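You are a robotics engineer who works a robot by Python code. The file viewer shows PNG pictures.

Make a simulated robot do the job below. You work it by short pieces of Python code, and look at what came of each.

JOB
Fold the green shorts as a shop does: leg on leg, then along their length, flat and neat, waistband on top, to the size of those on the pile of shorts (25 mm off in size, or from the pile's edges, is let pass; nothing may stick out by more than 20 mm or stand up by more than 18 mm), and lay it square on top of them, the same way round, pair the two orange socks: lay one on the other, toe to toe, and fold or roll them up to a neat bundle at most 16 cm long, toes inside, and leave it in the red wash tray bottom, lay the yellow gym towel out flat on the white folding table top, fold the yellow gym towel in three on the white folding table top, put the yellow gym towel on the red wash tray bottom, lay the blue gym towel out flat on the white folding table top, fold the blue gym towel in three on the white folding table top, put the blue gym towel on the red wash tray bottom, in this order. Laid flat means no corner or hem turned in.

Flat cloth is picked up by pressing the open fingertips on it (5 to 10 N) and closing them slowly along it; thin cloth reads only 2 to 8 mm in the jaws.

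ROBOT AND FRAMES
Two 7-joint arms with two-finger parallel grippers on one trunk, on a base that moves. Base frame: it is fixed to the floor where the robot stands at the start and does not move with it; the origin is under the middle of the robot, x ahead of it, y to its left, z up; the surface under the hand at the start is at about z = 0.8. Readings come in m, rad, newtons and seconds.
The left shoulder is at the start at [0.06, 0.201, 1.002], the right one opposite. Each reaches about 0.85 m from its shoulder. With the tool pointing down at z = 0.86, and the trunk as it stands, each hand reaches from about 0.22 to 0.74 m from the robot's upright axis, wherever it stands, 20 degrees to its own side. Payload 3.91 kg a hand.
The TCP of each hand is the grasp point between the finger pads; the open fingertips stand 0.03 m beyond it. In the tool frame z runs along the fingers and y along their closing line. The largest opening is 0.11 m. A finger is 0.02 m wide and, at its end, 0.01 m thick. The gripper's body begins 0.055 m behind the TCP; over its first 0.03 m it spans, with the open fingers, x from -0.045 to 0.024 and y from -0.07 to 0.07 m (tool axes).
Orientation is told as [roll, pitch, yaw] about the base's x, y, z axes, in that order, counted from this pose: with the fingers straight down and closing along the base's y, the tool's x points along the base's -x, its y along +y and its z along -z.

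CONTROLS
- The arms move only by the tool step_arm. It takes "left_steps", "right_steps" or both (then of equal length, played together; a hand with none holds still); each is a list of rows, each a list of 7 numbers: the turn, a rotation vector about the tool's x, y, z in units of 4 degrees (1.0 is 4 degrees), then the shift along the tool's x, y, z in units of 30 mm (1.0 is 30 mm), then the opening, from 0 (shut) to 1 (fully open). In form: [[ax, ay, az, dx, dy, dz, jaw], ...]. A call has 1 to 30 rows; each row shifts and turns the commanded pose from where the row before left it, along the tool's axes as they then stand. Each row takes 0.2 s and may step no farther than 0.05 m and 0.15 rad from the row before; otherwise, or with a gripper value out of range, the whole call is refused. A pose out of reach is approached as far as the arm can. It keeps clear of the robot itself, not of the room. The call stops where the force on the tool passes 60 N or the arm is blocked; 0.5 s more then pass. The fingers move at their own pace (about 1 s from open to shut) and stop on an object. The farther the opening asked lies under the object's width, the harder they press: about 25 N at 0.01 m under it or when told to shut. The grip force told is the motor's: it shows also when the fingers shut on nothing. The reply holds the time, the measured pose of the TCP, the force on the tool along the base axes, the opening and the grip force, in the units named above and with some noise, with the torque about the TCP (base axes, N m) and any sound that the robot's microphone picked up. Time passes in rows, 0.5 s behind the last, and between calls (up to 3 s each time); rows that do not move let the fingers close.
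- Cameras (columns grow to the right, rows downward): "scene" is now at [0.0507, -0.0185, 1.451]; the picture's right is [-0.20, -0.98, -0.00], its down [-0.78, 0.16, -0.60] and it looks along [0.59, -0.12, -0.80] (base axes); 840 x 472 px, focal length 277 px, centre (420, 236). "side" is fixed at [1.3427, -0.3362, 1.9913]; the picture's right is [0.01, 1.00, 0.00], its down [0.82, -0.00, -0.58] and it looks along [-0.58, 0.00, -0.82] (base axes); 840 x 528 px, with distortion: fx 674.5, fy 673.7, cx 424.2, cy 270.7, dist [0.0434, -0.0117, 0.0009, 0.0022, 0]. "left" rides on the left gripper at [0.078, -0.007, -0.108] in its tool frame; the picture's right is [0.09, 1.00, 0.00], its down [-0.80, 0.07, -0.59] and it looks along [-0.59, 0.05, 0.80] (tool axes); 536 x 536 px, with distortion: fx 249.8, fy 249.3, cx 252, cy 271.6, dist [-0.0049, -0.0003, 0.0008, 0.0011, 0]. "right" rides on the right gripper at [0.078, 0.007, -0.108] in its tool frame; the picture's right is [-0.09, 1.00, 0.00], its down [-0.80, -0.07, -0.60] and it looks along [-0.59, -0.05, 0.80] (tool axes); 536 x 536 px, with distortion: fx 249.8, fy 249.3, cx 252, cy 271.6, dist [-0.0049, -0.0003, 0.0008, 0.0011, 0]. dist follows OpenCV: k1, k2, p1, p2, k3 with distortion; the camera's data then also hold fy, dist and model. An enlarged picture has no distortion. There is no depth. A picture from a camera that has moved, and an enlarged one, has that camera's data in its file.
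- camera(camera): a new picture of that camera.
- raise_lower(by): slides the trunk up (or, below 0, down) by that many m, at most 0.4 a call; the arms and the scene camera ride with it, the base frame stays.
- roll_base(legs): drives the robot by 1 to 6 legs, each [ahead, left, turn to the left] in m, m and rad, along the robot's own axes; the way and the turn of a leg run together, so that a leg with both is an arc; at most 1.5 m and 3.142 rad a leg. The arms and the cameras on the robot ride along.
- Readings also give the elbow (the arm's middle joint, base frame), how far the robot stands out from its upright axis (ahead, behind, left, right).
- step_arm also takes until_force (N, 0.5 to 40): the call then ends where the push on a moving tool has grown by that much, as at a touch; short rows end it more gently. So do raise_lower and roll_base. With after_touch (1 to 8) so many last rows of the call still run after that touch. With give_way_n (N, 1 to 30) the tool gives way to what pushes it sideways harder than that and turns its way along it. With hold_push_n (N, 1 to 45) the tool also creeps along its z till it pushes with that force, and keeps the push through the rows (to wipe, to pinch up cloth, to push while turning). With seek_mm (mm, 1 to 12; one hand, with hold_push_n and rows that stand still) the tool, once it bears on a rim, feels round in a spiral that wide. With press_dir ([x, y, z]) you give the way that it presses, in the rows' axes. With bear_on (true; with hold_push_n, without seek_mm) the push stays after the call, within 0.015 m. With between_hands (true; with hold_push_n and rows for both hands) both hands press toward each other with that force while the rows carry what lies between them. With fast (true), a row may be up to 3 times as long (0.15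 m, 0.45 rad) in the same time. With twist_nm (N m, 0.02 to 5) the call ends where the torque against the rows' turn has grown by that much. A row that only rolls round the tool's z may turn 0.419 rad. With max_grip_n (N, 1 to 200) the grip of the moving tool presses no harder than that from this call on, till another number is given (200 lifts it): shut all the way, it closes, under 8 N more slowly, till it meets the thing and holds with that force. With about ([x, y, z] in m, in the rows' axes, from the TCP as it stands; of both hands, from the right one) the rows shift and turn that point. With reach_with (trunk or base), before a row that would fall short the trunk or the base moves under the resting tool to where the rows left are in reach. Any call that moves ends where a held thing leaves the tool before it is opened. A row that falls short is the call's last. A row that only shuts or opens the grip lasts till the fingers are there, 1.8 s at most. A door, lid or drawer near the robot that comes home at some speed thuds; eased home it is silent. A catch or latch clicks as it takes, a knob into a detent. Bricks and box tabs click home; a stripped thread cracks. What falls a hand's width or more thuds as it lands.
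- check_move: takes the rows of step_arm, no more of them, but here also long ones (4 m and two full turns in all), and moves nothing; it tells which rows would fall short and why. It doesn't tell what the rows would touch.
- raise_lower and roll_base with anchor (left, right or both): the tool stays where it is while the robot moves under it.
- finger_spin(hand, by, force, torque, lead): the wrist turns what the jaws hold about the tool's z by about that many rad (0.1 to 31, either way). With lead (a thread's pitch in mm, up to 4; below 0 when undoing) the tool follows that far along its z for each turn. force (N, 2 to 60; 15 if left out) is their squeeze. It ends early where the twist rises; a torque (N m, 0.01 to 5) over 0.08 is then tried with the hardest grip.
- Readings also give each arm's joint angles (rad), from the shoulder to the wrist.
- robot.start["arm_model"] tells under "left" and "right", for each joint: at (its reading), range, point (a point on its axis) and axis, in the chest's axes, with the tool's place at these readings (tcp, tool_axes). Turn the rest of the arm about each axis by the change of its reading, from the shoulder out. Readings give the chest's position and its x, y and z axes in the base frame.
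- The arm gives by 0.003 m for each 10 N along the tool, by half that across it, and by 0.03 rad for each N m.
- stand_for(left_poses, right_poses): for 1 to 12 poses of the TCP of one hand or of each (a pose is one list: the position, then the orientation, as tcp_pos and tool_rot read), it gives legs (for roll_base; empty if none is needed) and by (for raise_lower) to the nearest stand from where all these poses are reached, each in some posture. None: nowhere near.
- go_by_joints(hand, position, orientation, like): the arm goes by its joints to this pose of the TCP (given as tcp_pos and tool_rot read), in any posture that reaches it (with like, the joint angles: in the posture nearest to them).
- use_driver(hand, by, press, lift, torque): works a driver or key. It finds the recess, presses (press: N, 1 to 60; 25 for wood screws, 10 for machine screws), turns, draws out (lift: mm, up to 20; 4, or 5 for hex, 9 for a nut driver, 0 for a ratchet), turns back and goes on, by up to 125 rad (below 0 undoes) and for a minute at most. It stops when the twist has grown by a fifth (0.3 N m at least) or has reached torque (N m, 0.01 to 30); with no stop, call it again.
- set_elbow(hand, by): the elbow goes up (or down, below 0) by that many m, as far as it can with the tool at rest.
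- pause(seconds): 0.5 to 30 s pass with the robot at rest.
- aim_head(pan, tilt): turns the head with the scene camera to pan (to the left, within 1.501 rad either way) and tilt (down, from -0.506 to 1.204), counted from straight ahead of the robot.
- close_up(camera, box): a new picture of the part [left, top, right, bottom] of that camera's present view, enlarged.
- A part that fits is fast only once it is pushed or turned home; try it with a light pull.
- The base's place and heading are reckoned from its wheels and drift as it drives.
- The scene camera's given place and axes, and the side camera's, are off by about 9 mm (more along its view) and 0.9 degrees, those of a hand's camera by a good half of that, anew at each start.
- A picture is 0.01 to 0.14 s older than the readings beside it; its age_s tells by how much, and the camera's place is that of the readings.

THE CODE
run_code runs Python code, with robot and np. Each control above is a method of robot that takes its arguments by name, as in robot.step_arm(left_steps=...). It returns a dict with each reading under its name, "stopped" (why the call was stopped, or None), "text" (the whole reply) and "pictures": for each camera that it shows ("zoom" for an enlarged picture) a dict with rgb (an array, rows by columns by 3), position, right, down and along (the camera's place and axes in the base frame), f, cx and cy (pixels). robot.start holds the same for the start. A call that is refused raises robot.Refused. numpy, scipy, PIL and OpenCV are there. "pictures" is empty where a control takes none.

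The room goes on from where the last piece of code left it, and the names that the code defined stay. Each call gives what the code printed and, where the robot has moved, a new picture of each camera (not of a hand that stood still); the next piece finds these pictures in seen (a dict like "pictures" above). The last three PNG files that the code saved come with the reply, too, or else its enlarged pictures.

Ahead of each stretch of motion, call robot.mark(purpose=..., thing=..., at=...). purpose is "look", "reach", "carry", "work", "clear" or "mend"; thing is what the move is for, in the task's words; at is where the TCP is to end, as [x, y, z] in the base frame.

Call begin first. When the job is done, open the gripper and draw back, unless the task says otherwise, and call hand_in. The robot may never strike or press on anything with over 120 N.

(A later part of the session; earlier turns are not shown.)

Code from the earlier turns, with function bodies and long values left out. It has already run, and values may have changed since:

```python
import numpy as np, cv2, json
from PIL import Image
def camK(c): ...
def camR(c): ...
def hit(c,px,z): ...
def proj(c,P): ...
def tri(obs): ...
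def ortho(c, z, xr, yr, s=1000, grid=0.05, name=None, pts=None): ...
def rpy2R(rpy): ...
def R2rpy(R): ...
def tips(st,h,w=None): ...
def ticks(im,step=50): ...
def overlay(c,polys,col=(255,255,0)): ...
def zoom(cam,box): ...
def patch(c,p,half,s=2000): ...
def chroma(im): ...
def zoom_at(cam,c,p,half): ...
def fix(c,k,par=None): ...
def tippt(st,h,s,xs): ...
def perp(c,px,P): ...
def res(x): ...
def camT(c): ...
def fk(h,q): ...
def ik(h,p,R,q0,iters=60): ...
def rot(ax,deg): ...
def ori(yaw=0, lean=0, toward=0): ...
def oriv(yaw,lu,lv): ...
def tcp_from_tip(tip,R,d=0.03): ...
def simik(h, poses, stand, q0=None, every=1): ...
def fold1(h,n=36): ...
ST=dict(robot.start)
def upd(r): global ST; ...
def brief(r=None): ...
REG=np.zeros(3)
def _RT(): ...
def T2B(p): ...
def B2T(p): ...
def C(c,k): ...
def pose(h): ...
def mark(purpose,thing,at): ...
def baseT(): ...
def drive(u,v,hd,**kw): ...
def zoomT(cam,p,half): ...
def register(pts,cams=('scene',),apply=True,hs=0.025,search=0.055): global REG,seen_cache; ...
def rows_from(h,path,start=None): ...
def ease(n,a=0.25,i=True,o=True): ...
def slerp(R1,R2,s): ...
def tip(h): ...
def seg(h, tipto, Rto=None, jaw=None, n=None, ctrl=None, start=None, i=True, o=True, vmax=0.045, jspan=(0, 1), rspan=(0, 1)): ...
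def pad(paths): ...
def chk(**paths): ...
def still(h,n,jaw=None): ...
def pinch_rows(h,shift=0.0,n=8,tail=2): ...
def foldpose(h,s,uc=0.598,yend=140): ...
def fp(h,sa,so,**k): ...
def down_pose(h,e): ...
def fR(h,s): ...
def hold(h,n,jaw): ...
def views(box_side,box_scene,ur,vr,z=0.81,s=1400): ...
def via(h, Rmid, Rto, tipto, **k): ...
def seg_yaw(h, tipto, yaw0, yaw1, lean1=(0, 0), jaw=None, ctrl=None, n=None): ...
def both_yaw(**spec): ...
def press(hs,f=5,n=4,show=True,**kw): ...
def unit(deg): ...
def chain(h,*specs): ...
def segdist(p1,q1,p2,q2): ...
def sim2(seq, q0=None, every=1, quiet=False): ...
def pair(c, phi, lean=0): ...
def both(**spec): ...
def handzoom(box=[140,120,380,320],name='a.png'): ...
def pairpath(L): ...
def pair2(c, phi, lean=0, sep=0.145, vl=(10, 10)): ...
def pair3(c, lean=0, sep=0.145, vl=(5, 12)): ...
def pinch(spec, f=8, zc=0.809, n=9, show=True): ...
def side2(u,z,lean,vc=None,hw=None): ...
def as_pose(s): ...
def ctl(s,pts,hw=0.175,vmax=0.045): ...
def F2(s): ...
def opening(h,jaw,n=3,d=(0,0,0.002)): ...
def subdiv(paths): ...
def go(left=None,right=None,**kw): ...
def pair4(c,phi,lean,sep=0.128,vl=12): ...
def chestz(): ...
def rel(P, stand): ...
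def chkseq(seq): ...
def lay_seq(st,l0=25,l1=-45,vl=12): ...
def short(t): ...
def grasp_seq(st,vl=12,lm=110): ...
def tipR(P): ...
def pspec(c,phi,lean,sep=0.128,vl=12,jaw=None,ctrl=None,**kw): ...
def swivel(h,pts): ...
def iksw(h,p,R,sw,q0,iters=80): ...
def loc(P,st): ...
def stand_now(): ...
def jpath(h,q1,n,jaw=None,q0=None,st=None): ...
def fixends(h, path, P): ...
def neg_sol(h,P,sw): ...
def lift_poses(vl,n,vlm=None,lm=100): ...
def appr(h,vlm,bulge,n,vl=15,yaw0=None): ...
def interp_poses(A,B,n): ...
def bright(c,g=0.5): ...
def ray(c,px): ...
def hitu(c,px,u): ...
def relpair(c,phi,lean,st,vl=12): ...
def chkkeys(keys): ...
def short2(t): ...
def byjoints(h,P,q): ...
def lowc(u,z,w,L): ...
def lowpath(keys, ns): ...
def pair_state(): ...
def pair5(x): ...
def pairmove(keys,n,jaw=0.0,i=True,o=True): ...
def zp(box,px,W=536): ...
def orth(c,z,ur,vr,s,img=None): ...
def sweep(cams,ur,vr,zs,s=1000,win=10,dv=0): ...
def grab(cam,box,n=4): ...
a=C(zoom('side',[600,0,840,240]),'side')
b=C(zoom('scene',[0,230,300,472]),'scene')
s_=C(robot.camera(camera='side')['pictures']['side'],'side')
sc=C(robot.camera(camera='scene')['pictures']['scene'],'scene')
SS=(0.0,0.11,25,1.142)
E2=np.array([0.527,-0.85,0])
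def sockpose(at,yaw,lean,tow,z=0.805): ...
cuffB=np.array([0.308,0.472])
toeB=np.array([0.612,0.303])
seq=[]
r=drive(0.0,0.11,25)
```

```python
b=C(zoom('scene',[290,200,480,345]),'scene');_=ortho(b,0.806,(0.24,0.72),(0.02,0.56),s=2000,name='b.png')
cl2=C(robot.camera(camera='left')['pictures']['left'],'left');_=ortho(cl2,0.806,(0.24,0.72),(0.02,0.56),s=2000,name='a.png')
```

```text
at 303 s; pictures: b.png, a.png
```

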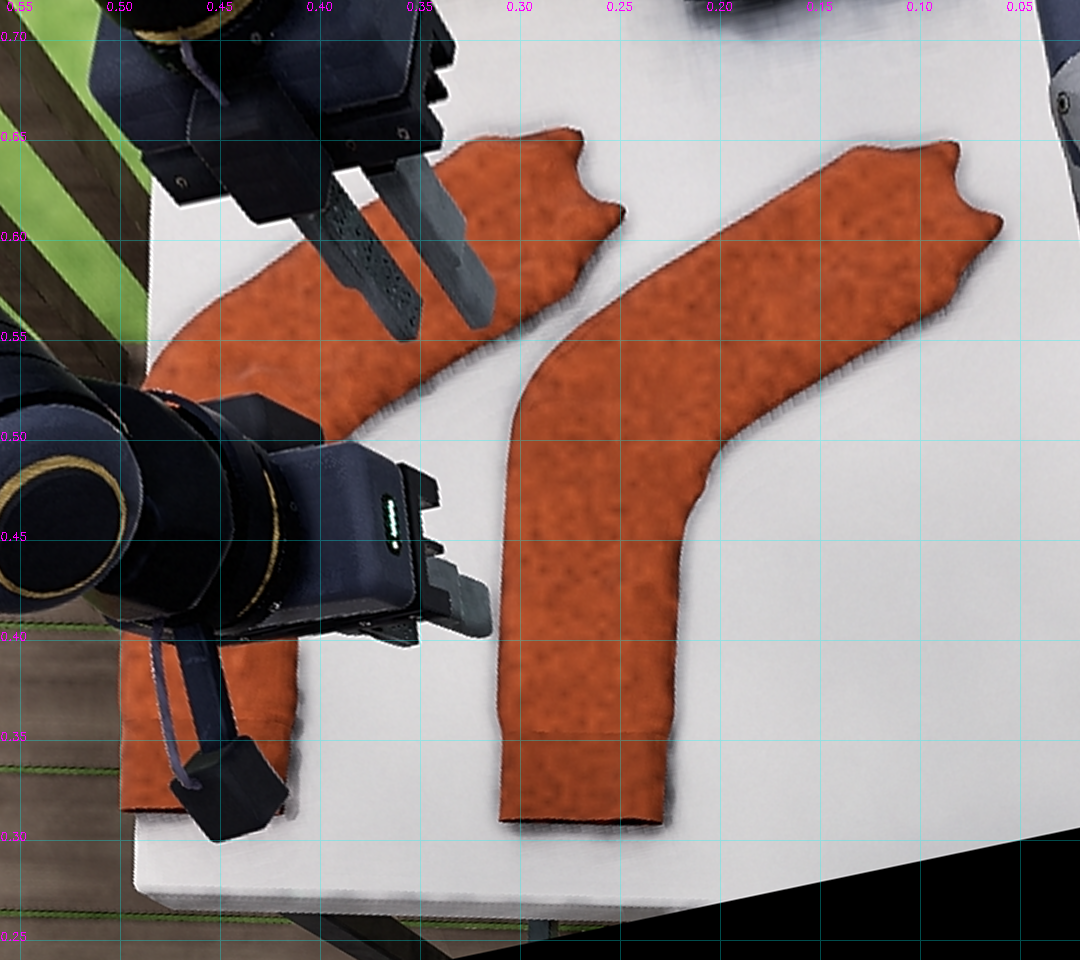

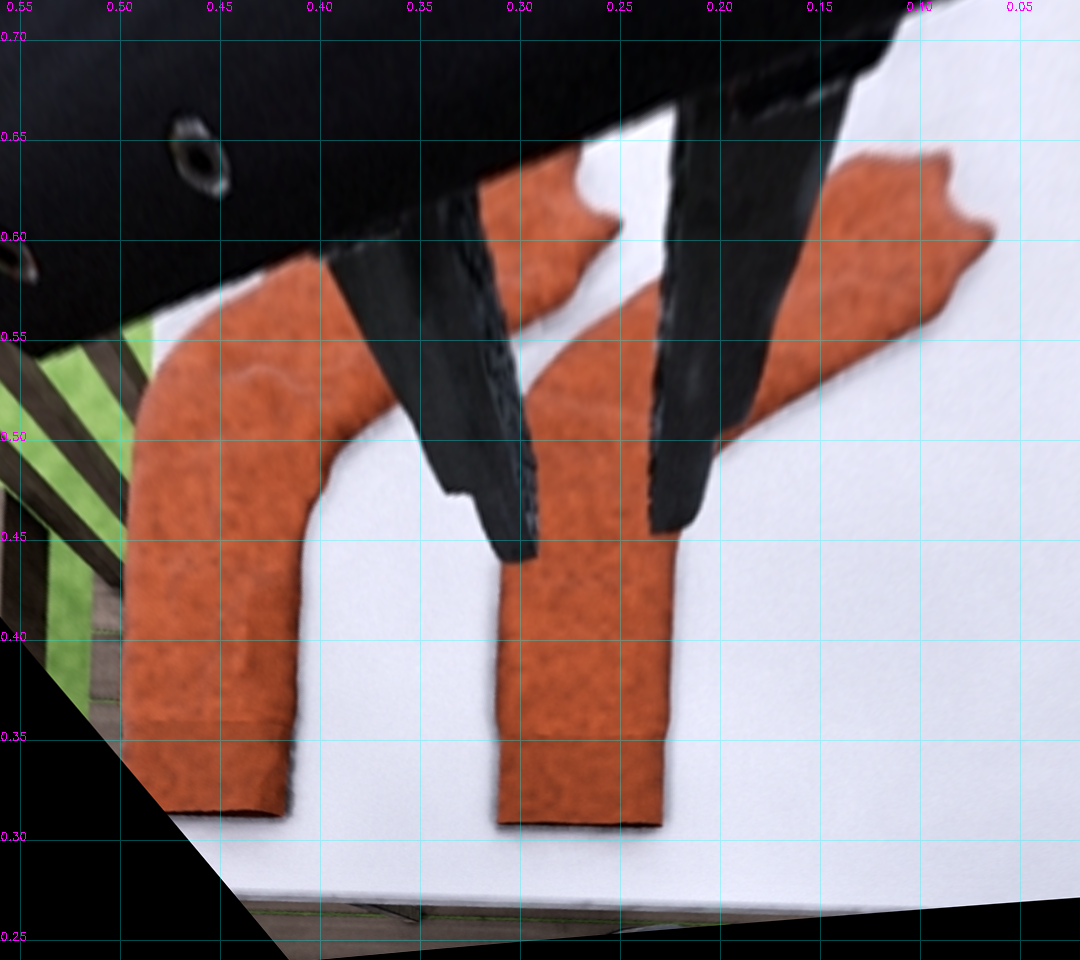

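```python
def rereg(A,B,th=None):
    global REG
    A=np.array(A,float);B=np.array(B,float);ca,cb=A.mean(0),B.mean(0);a=A-ca;b=B-cb
    th=np.arctan2((a[:,0]*b[:,1]-a[:,1]*b[:,0]).sum(),(a*b).sum()) if th is None else np.radians(th)
    R2=rot([0,0,1],np.degrees(th))[:2,:2];t=cb-R2@ca
    o=T2B([t[0],t[1],0]);REG=np.array([o[0],o[1],REG[2]+th]);print('dth',np.degrees(th),'shift',cb-ca,'base',np.round(baseT(),3))
    return lambda p:(np.array(p)-t)@R2
f=rereg([(0.608,0.080),(0.609,0.270),(0.299,0.324),(0.298,0.243),(0.259,0.509),(0.259,0.25)],[(0.607,0.059),(0.612,0.247),(0.308,0.310),(0.307,0.229),(0.274,0.494),(0.269,0.236)])
for n,p in dict(Bcuff=(0.3135,0.458),Bnotch=(0.6255,0.2675),Acuff=(0.3075,0.2695),Anotch=(0.619,0.078),Aheel=(0.535,0.293)).items():print(n,f(p).round(4))
mark('reach','orange socks',[0.31,0.47,0.90])
P=both_yaw(left=dict(tipto=[0.313,0.474,0.865],yaw0=0,yaw1=-90,lean1=(8,0),jaw=0.04/0.11),right=dict(tipto=[0.612,0.303,0.865],yaw0=180,yaw1=32,lean1=(8,122),jaw=0.04/0.11))
chk(**P);r=go(**P)
cl2=C(r['pictures']['left'] if 'left' in r['pictures'] else robot.camera(camera='left')['pictures']['left'],'left');cr2=C(robot.camera(camera='right')['pictures']['right'],'right')
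_=ortho(cl2,0.807,(0.24,0.42),(0.36,0.56),s=4000,name='a.png');_=ortho(cr2,0.807,(0.52,0.70),(0.20,0.40),s=4000,name='b.png')
```

```text
dth -1.6190150304096727 shift [ 0.0075 -0.0168] base [ 0.004  0.083 25.3  ]
Bcuff [0.3005 0.4724]
Bnotch [0.6178 0.2908]
Acuff [0.2998 0.2838]
Anotch [0.6166 0.1012]
Aheel [0.5266 0.3137]
24 rows: every row is in reach
left tipT [0.3129 0.4744 0.8647] z [ 0.14  0.   -0.99] w 0.04 F [0.6, 0.0, -0.3] q [ 0.77  0.95  0.85  1.97 -1.46  0.91 -1.04]
right tipT [0.612  0.3034 0.8653] z [-0.07  0.12 -0.99] w 0.0407 F [0.3, -0.6, 0.5] q [-0.04  1.32  0.28  0.82 -0.54  1.12  0.27]
base [0.0124, 0.0761, 0.277] chest z 1.1392 t 308.3
  left miss mm [-0.1  0.4 -0.3] deg 0.2
  right miss mm [-0.1  0.3  0.3] deg 0.2
at 308 s; pictures: scene, right, left, side, a.png, b.png
```

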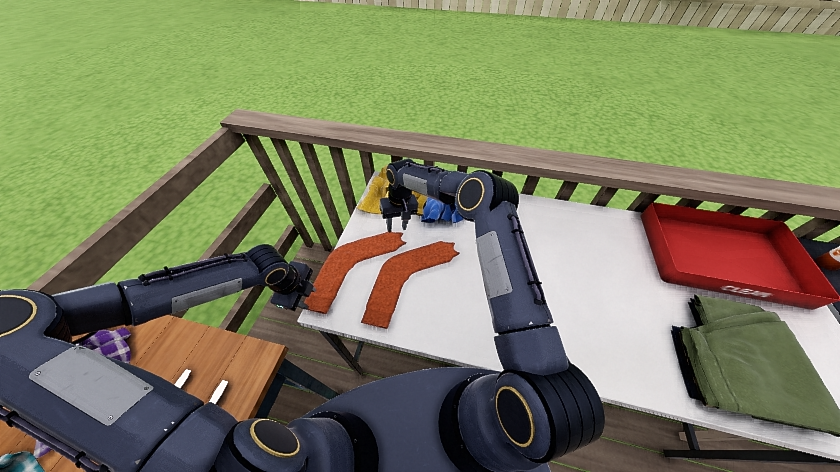

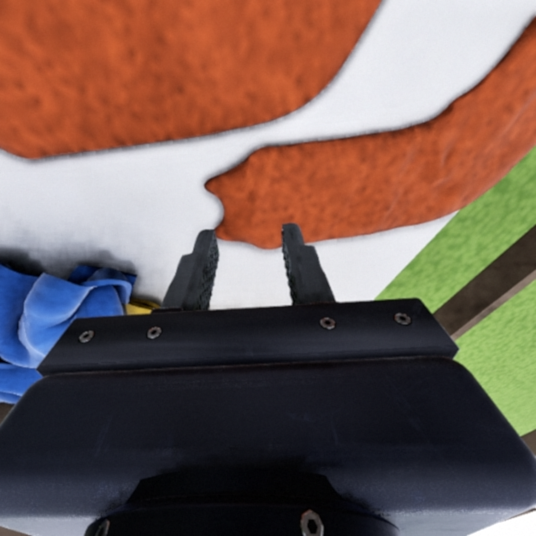

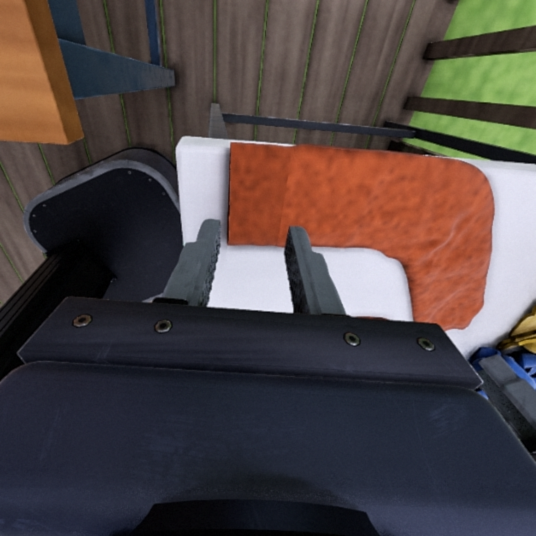

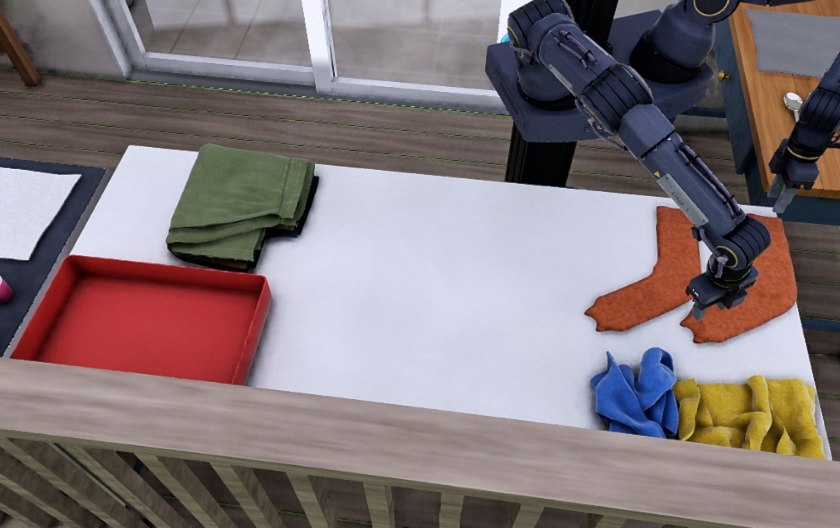

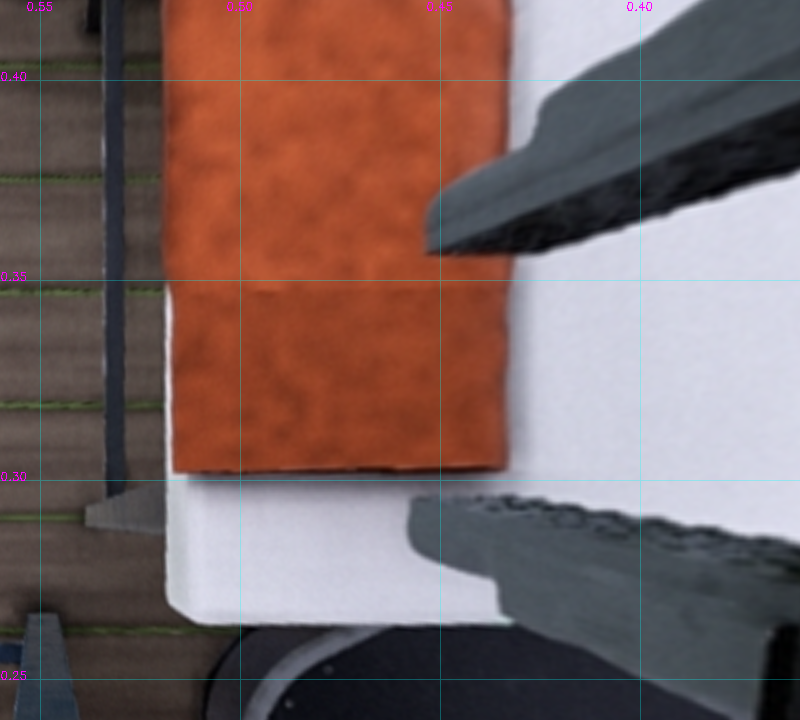

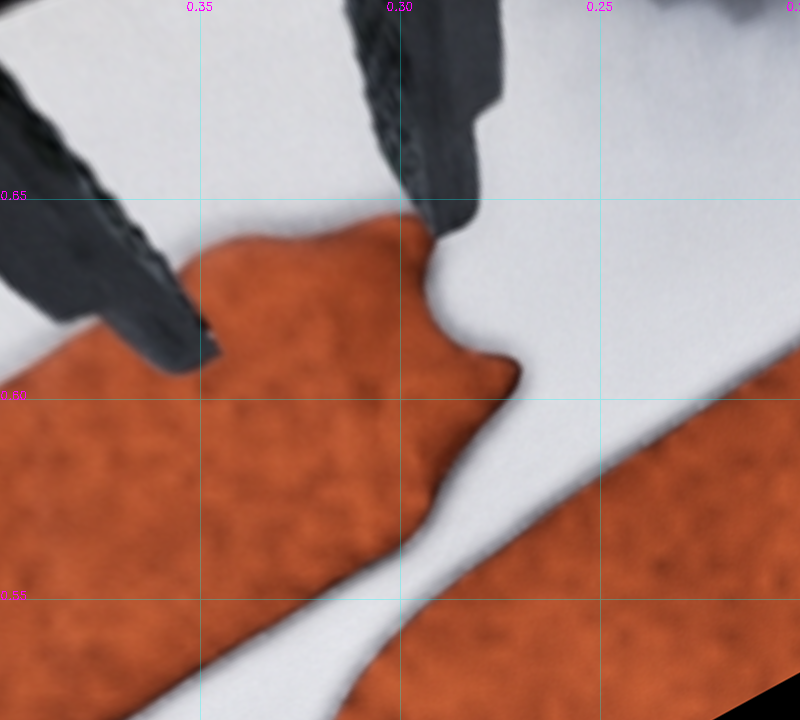

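```python
mark('reach','orange socks',[0.318,0.475,0.835])
r=pinch({'left':dict(at=(0.3175,0.475),R=ori(-90,8,0),w=0.036,shift=0.016,ctrl=[]),'right':dict(at=(0.610,0.304),R=ori(32,8,122),w=0.036,shift=0.016,ctrl=[])},f=6,zc=0.809,n=7)
cl2=C(zoom('left',[130,110,390,370]),'left');cr2=C(zoom('right',[130,110,390,370]),'right')
Image.fromarray(np.hstack([bright(cl2,0.7),bright(cr2,0.7)])).resize((1500,750),Image.LANCZOS).save('b.png')
```

```text
pressed [('left', array([0.3179, 0.474 , 0.8041]), [-0.8, -0.6, 6.9]), ('right', array([0.6098, 0.3047, 0.804 ]), [-0.9, -0.6, 8.3])]
left tipT [0.3351 0.4745 0.8021] z [ 0.14 -0.   -0.99] w 0.0058 F [-0.2, -0.1, 3.5] q [ 0.71  1.12  0.74  1.85 -1.6   0.86 -1.  ]
right tipT [0.6013 0.3186 0.802 ] z [-0.07  0.12 -0.99] w 0.0022 F [0.5, -1.2, 6.2] q [-0.04  1.46  0.28  0.75 -0.57  1.04  0.28]
base [0.0124, 0.0761, 0.277] chest z 1.1397 t 313.1
grip [2.8, 24.4]
at 313 s; pictures: scene, right, left, side, b.png
```

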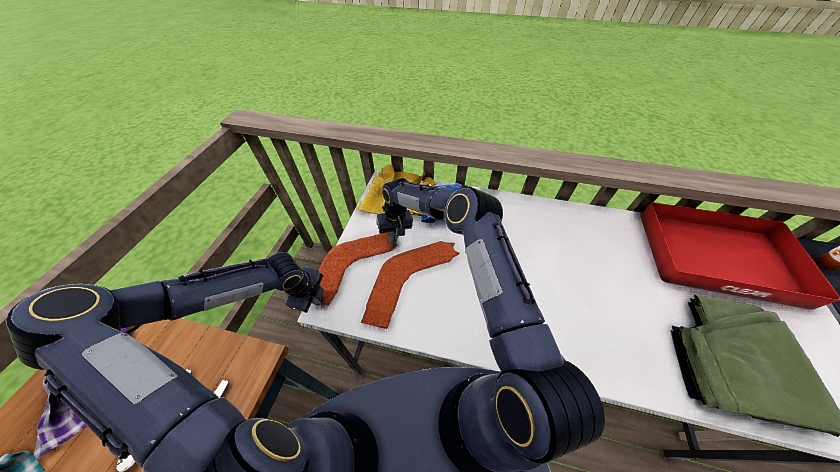

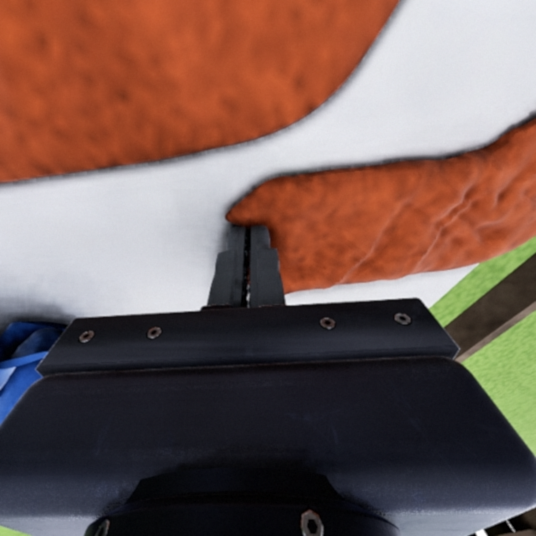

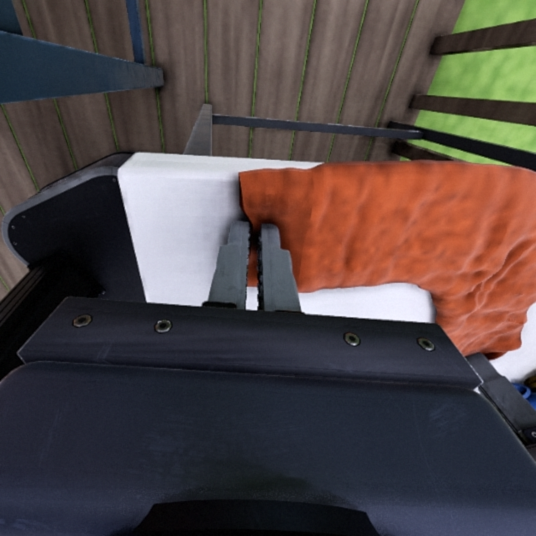

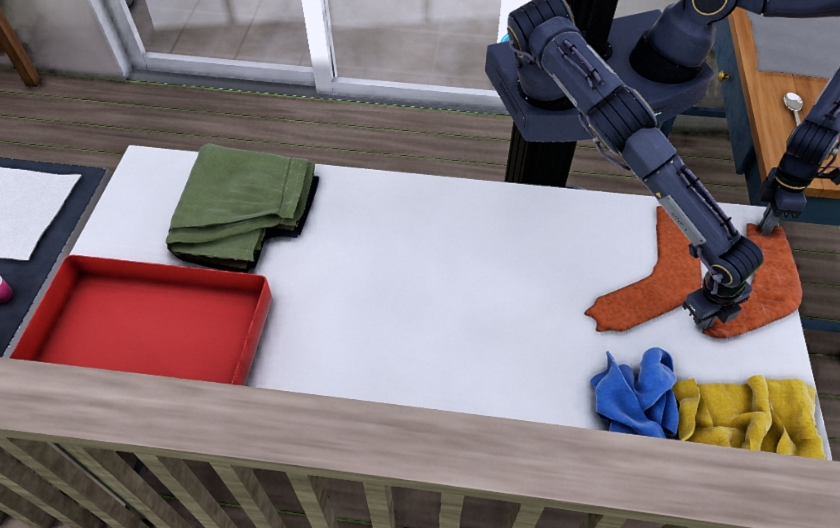

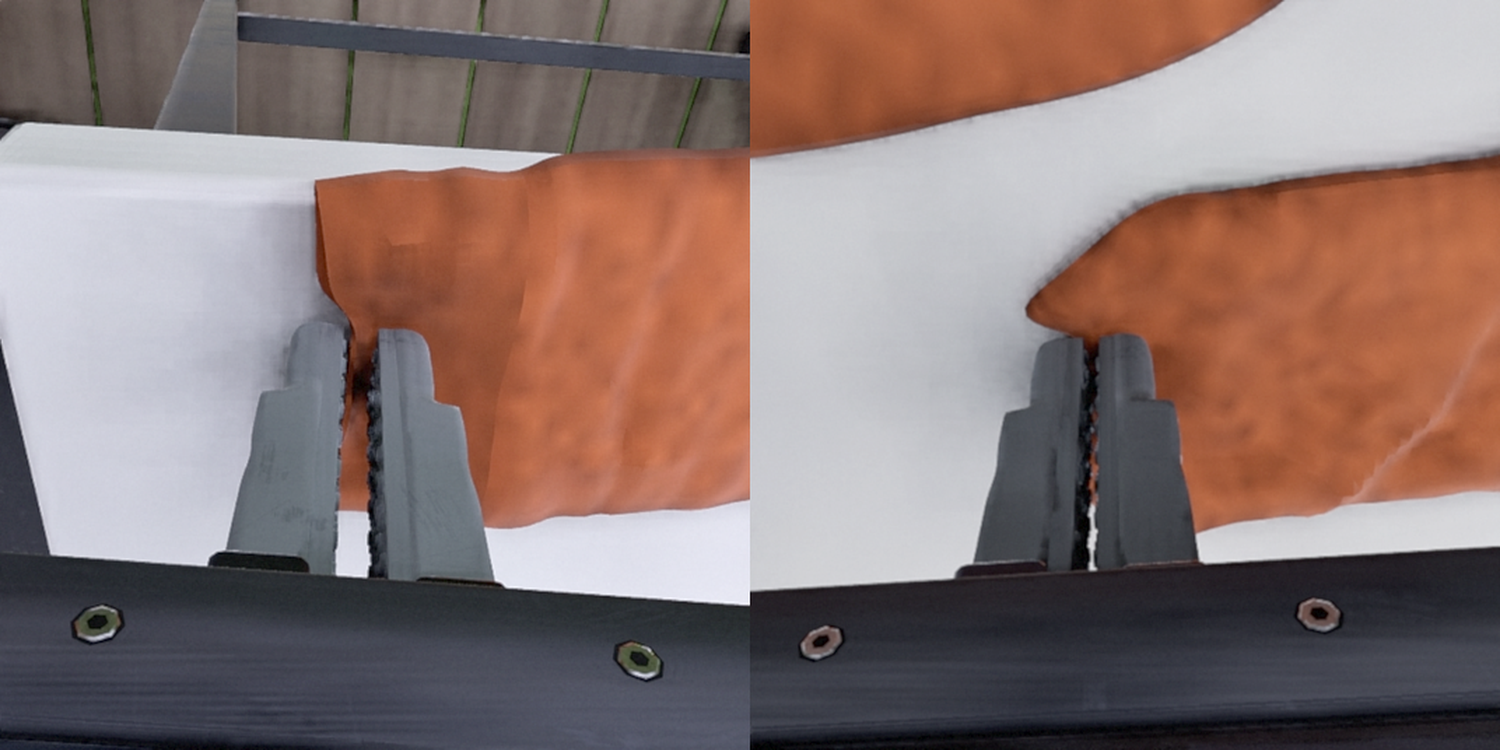

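```python
mark('carry','orange socks',[0.30,0.45,0.89])
P=both(left=dict(tipto=[0.312,0.46,0.86],jaw=0.0,ctrl=[[0.33,0.474,0.83]],vmax=0.02),right=dict(tipto=[0.61,0.29,0.86],jaw=0.0,ctrl=[[0.603,0.316,0.83]],vmax=0.02))
for h in P:P[h]=[(*pose(h),0.0)]*2+P[h]
r=go(**P);print([ST[h+'_gripper_force'] for h in P])
cl2=C(zoom('left',[130,110,390,370]),'left');cr2=C(zoom('right',[130,110,390,370]),'right')
Image.fromarray(np.hstack([bright(cl2,0.7),bright(cr2,0.7)])).resize((1500,750),Image.LANCZOS).save('b.png')
b=C(zoom('scene',[270,190,480,345]),'scene');Image.fromarray(b['rgb']).save('a.png')
```

```text
left tipT [0.3117 0.4594 0.8584] z [ 0.14 -0.   -0.99] w 0.0022 F [0.9, -0.2, -0.1] q [ 0.74  0.97  0.83  1.99 -1.5   0.9  -0.98]
right tipT [0.6096 0.29   0.8586] z [-0.08  0.12 -0.99] w 0.0022 F [-0.1, 0.1, 0.0] q [-0.01  1.3   0.29  0.88 -0.55  1.08  0.27]
base [0.0124, 0.0761, 0.277] chest z 1.1407 t 314.8
  left miss mm [-0.3 -0.5 -1.6] deg 0.2
  right miss mm [-0.3  0.  -1.4] deg 0.2
[25.5, 24.5]
at 315 s; pictures: scene, right, left, side, b.png, a.png
```

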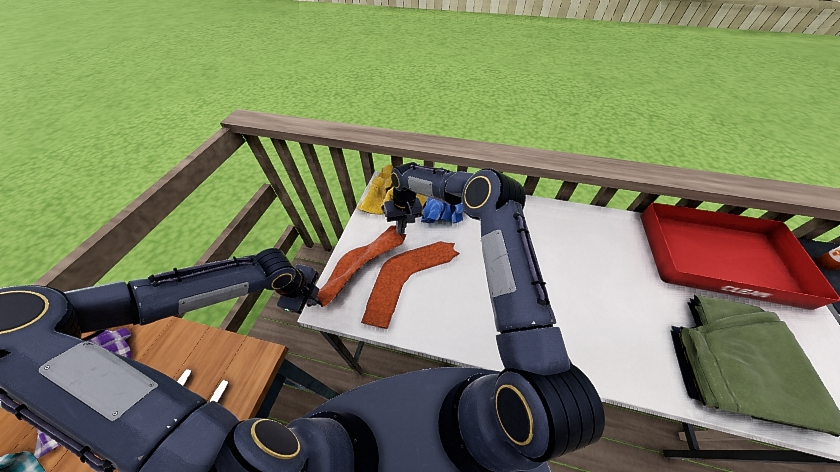

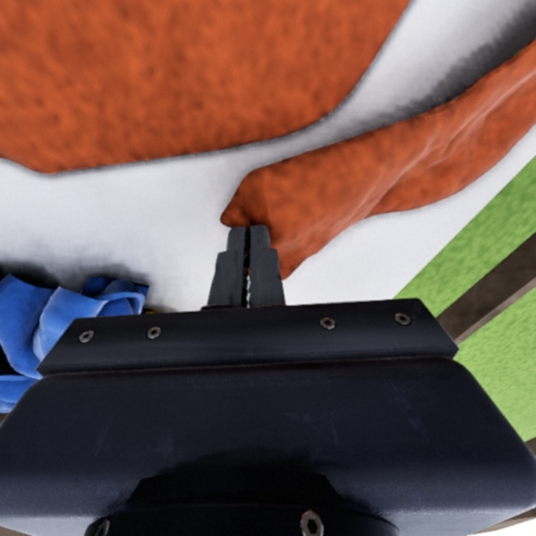

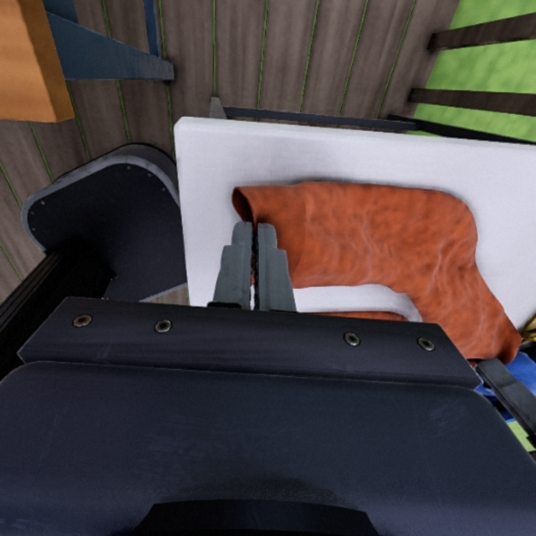

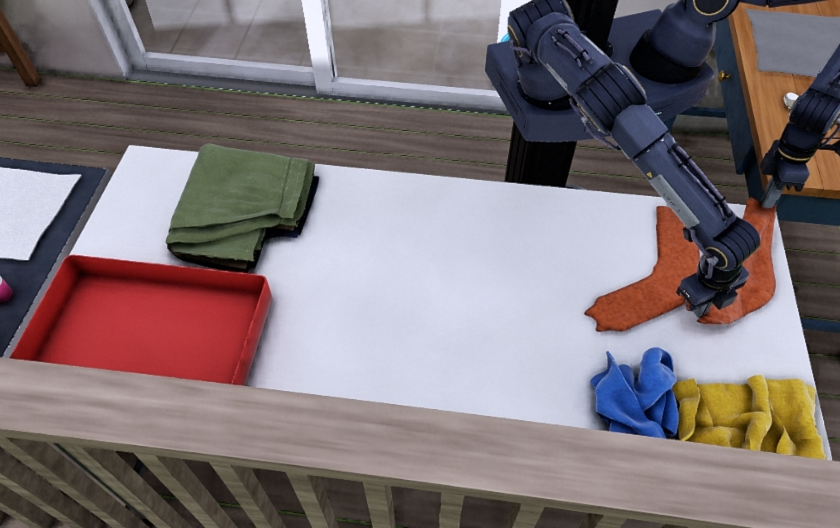

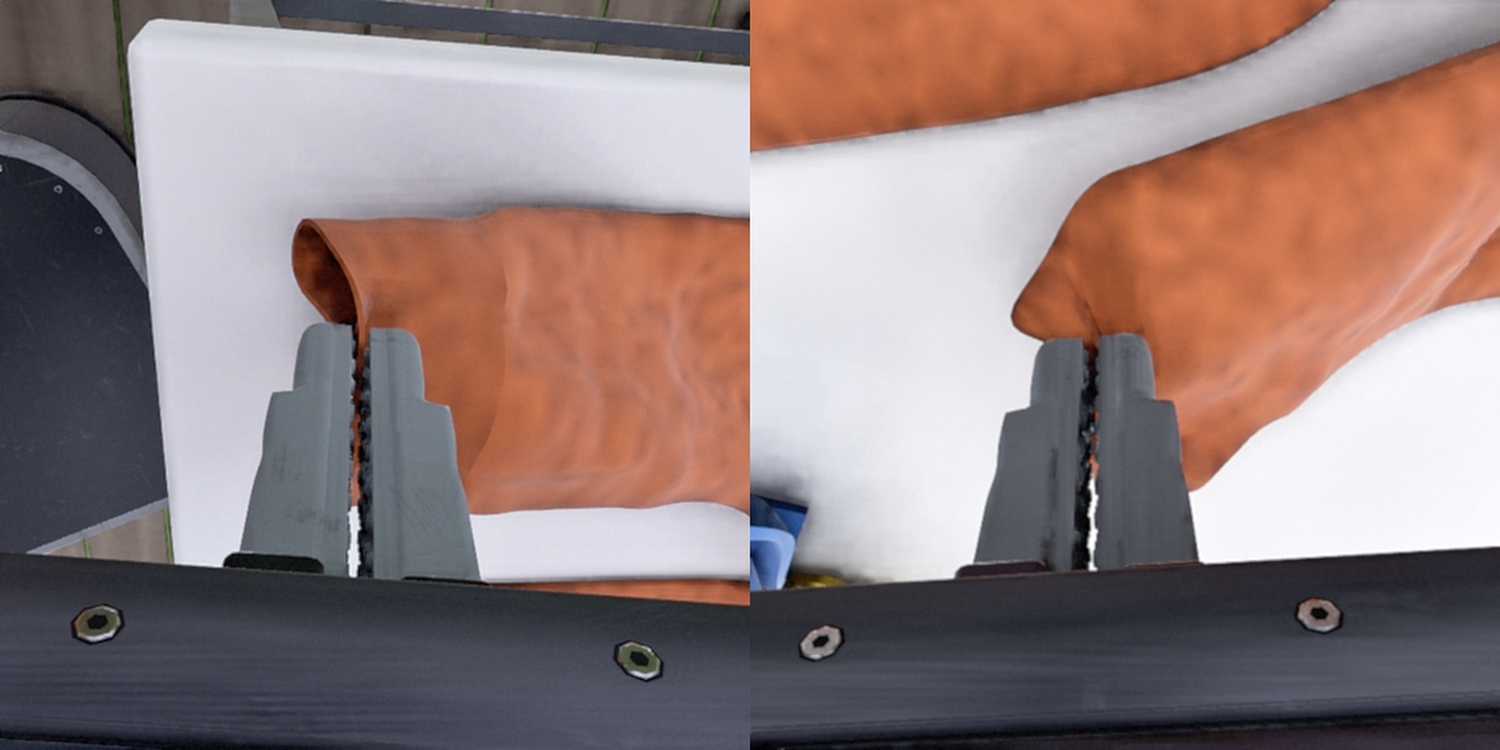

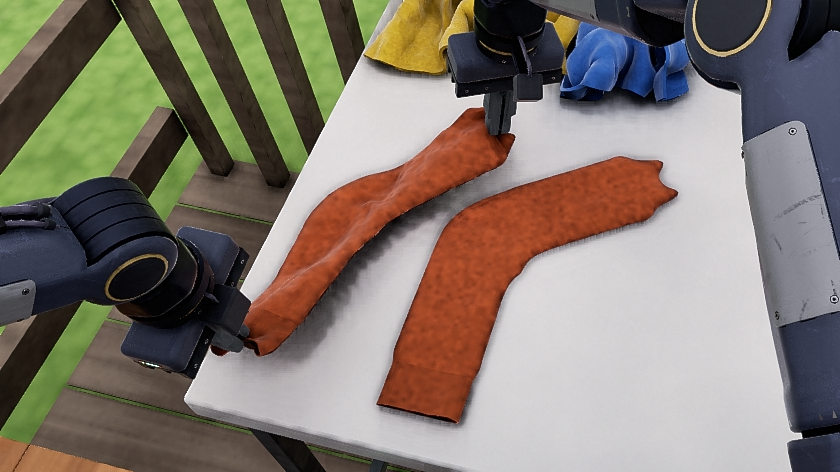

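```python
NH=np.array([0.5,0.866,0]);CA=np.array([0.308,0.284,0]);TA=np.array([0.611,0.107,0])
off=0.10*NH+[0,0,0.955]
mark('carry','orange socks',CA+off)
P=both(left=dict(tipto=CA+off,jaw=0.0,ctrl=[[0.32,0.45,0.94]],vmax=0.025),right=dict(tipto=TA+off,jaw=0.0,ctrl=[[0.62,0.28,0.94]],vmax=0.025))
chk(**P);r=go(**P)
b=C(zoom('scene',[290,170,500,345]),'scene');Image.fromarray(ticks(b['rgb'])).save('b.png')
a=C(zoom('side',[560,170,840,360]),'side');Image.fromarray(ticks(a['rgb'])).save('a.png')
```

```text
9 rows: every row is in reach
left tipT [0.3589 0.3712 0.9553] z [ 0.14 -0.   -0.99] w 0.0022 F [0.7, -0.5, -0.1] q [ 0.47  0.88  0.99  1.95 -1.26  1.09 -0.85]
right tipT [0.6603 0.1951 0.9547] z [-0.07  0.11 -0.99] w 0.0022 F [-0.1, 0.1, 0.0] q [ 0.11  1.07  0.3   0.9  -0.5   1.26  0.1 ]
base [0.0124, 0.0761, 0.277] chest z 1.1393 t 318.0
  left miss mm [1.  0.6 0.3] deg 0.1
  right miss mm [-0.7  1.8 -0.3] deg 0.6
at 318 s; pictures: scene, right, left, side, b.png, a.png
```

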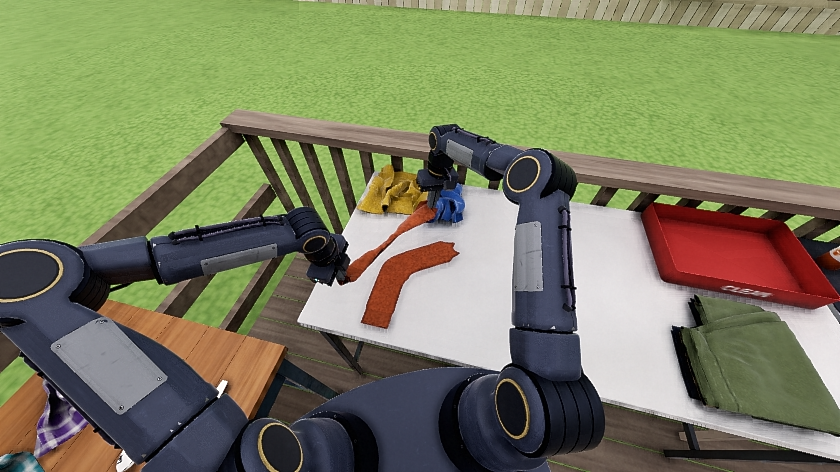

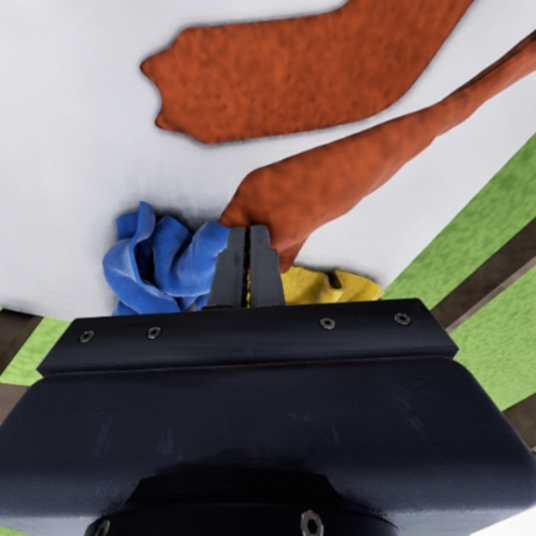

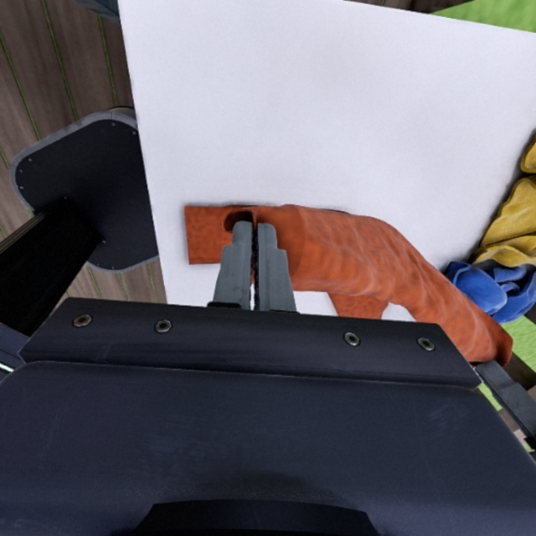

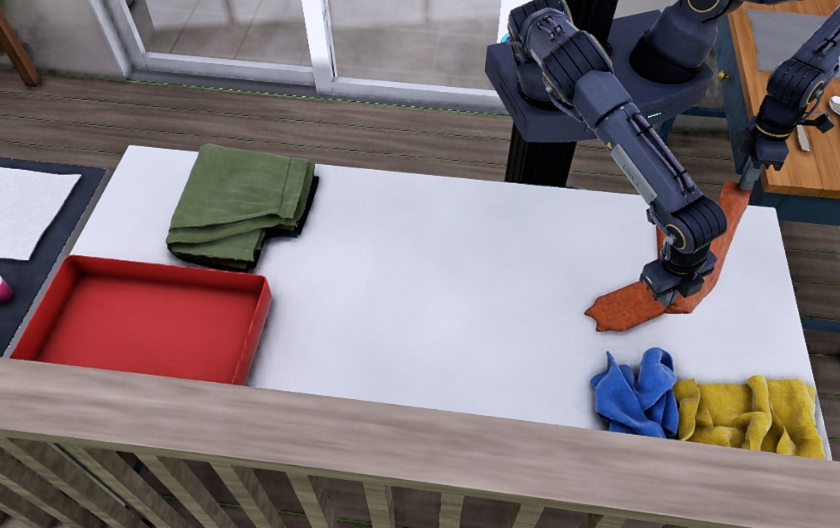

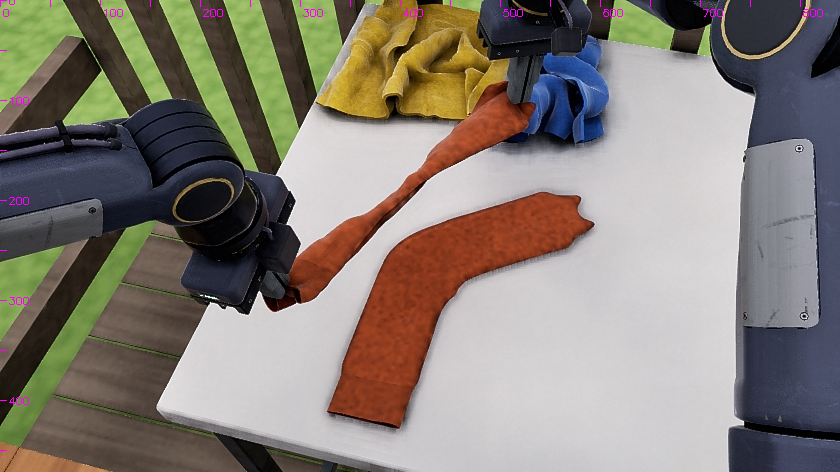

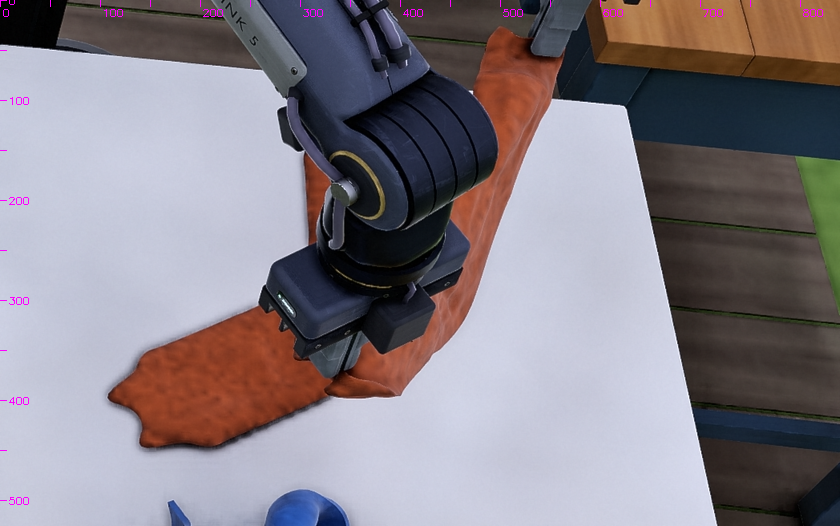

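```python
cl2=C(robot.camera(camera='left')['pictures']['left'],'left')
for pa,pb,pl in(((467,305),(392,214),(378,219)),((462,320),(400,205),(390,226))):
    p,e=tri([(a,pa),(b,pb),(cl2,pl)]);print(p,e,'off',(p-CA)@NH,'along',(p-CA)@np.array([0.866,-0.5,0]))
print('A heel',(np.array([0.527,0.314,0])-CA)@NH,(np.array([0.527,0.314,0])-CA)@np.array([0.866,-0.5,0]))
_=ortho(b,0.807,(0.24,0.72),(0.02,0.42),s=2000,name='a.png')
```

```text
[0.5272 0.3296 0.8515] [0.0055, 0.0103, 0.0078] off 0.14905022914248553 along 0.1670216466504279
[0.5425 0.3233 0.8539] [0.0053, 0.0092, 0.0065] off 0.15125104338213552 along 0.1834396037496757
A heel 0.13548000000000004 0.174654
at 318 s; pictures: a.png
```

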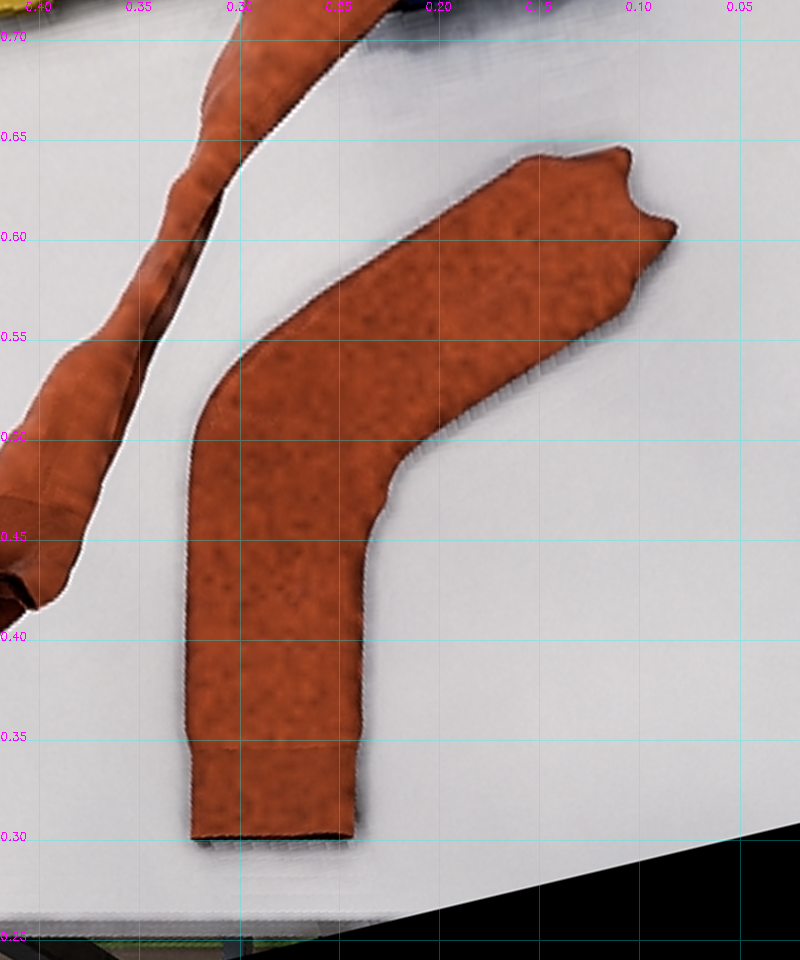

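```python
CA2=CA+[0.006,0,0];TA2=TA-0.006*E2
def arc(G): return dict(tipto=G+[0,0,0.817],jaw=0.0,ctrl=[G+0.085*NH+[0,0,0.92],G+0.015*NH+[0,0,0.875]],vmax=0.022)
mark('carry','orange socks',CA2+[0,0,0.847])
P=both(left=arc(CA2),right=arc(TA2));chk(**P);r=go(**P)
b=C(zoom('scene',[310,200,480,345]),'scene');Image.fromarray(ticks(b['rgb'])).save('b.png')
_=ortho(b,0.812,(0.24,0.72),(0.02,0.42),s=2000,name='a.png')
```

```text
12 rows: every row is in reach
left tipT [0.3146 0.2842 0.8168] z [ 0.14 -0.   -0.99] w 0.0022 F [0.4, -0.2, -0.2] q [ 0.28  1.22  0.69  2.1  -1.79  0.95 -0.26]
right tipT [0.6085 0.1116 0.817 ] z [-0.07  0.11 -0.99] w 0.0022 F [0.3, 0.4, 0.4] q [ 0.32  1.08  0.25  1.32 -0.61  0.82  0.12]
base [0.0124, 0.0761, 0.277] chest z 1.1408 t 321.2
  left miss mm [ 0.6  0.2 -0.2] deg 0.0
  right miss mm [ 0.7 -0.5 -0. ] deg 0.2
at 321 s; pictures: scene, right, left, side, b.png, a.png
```

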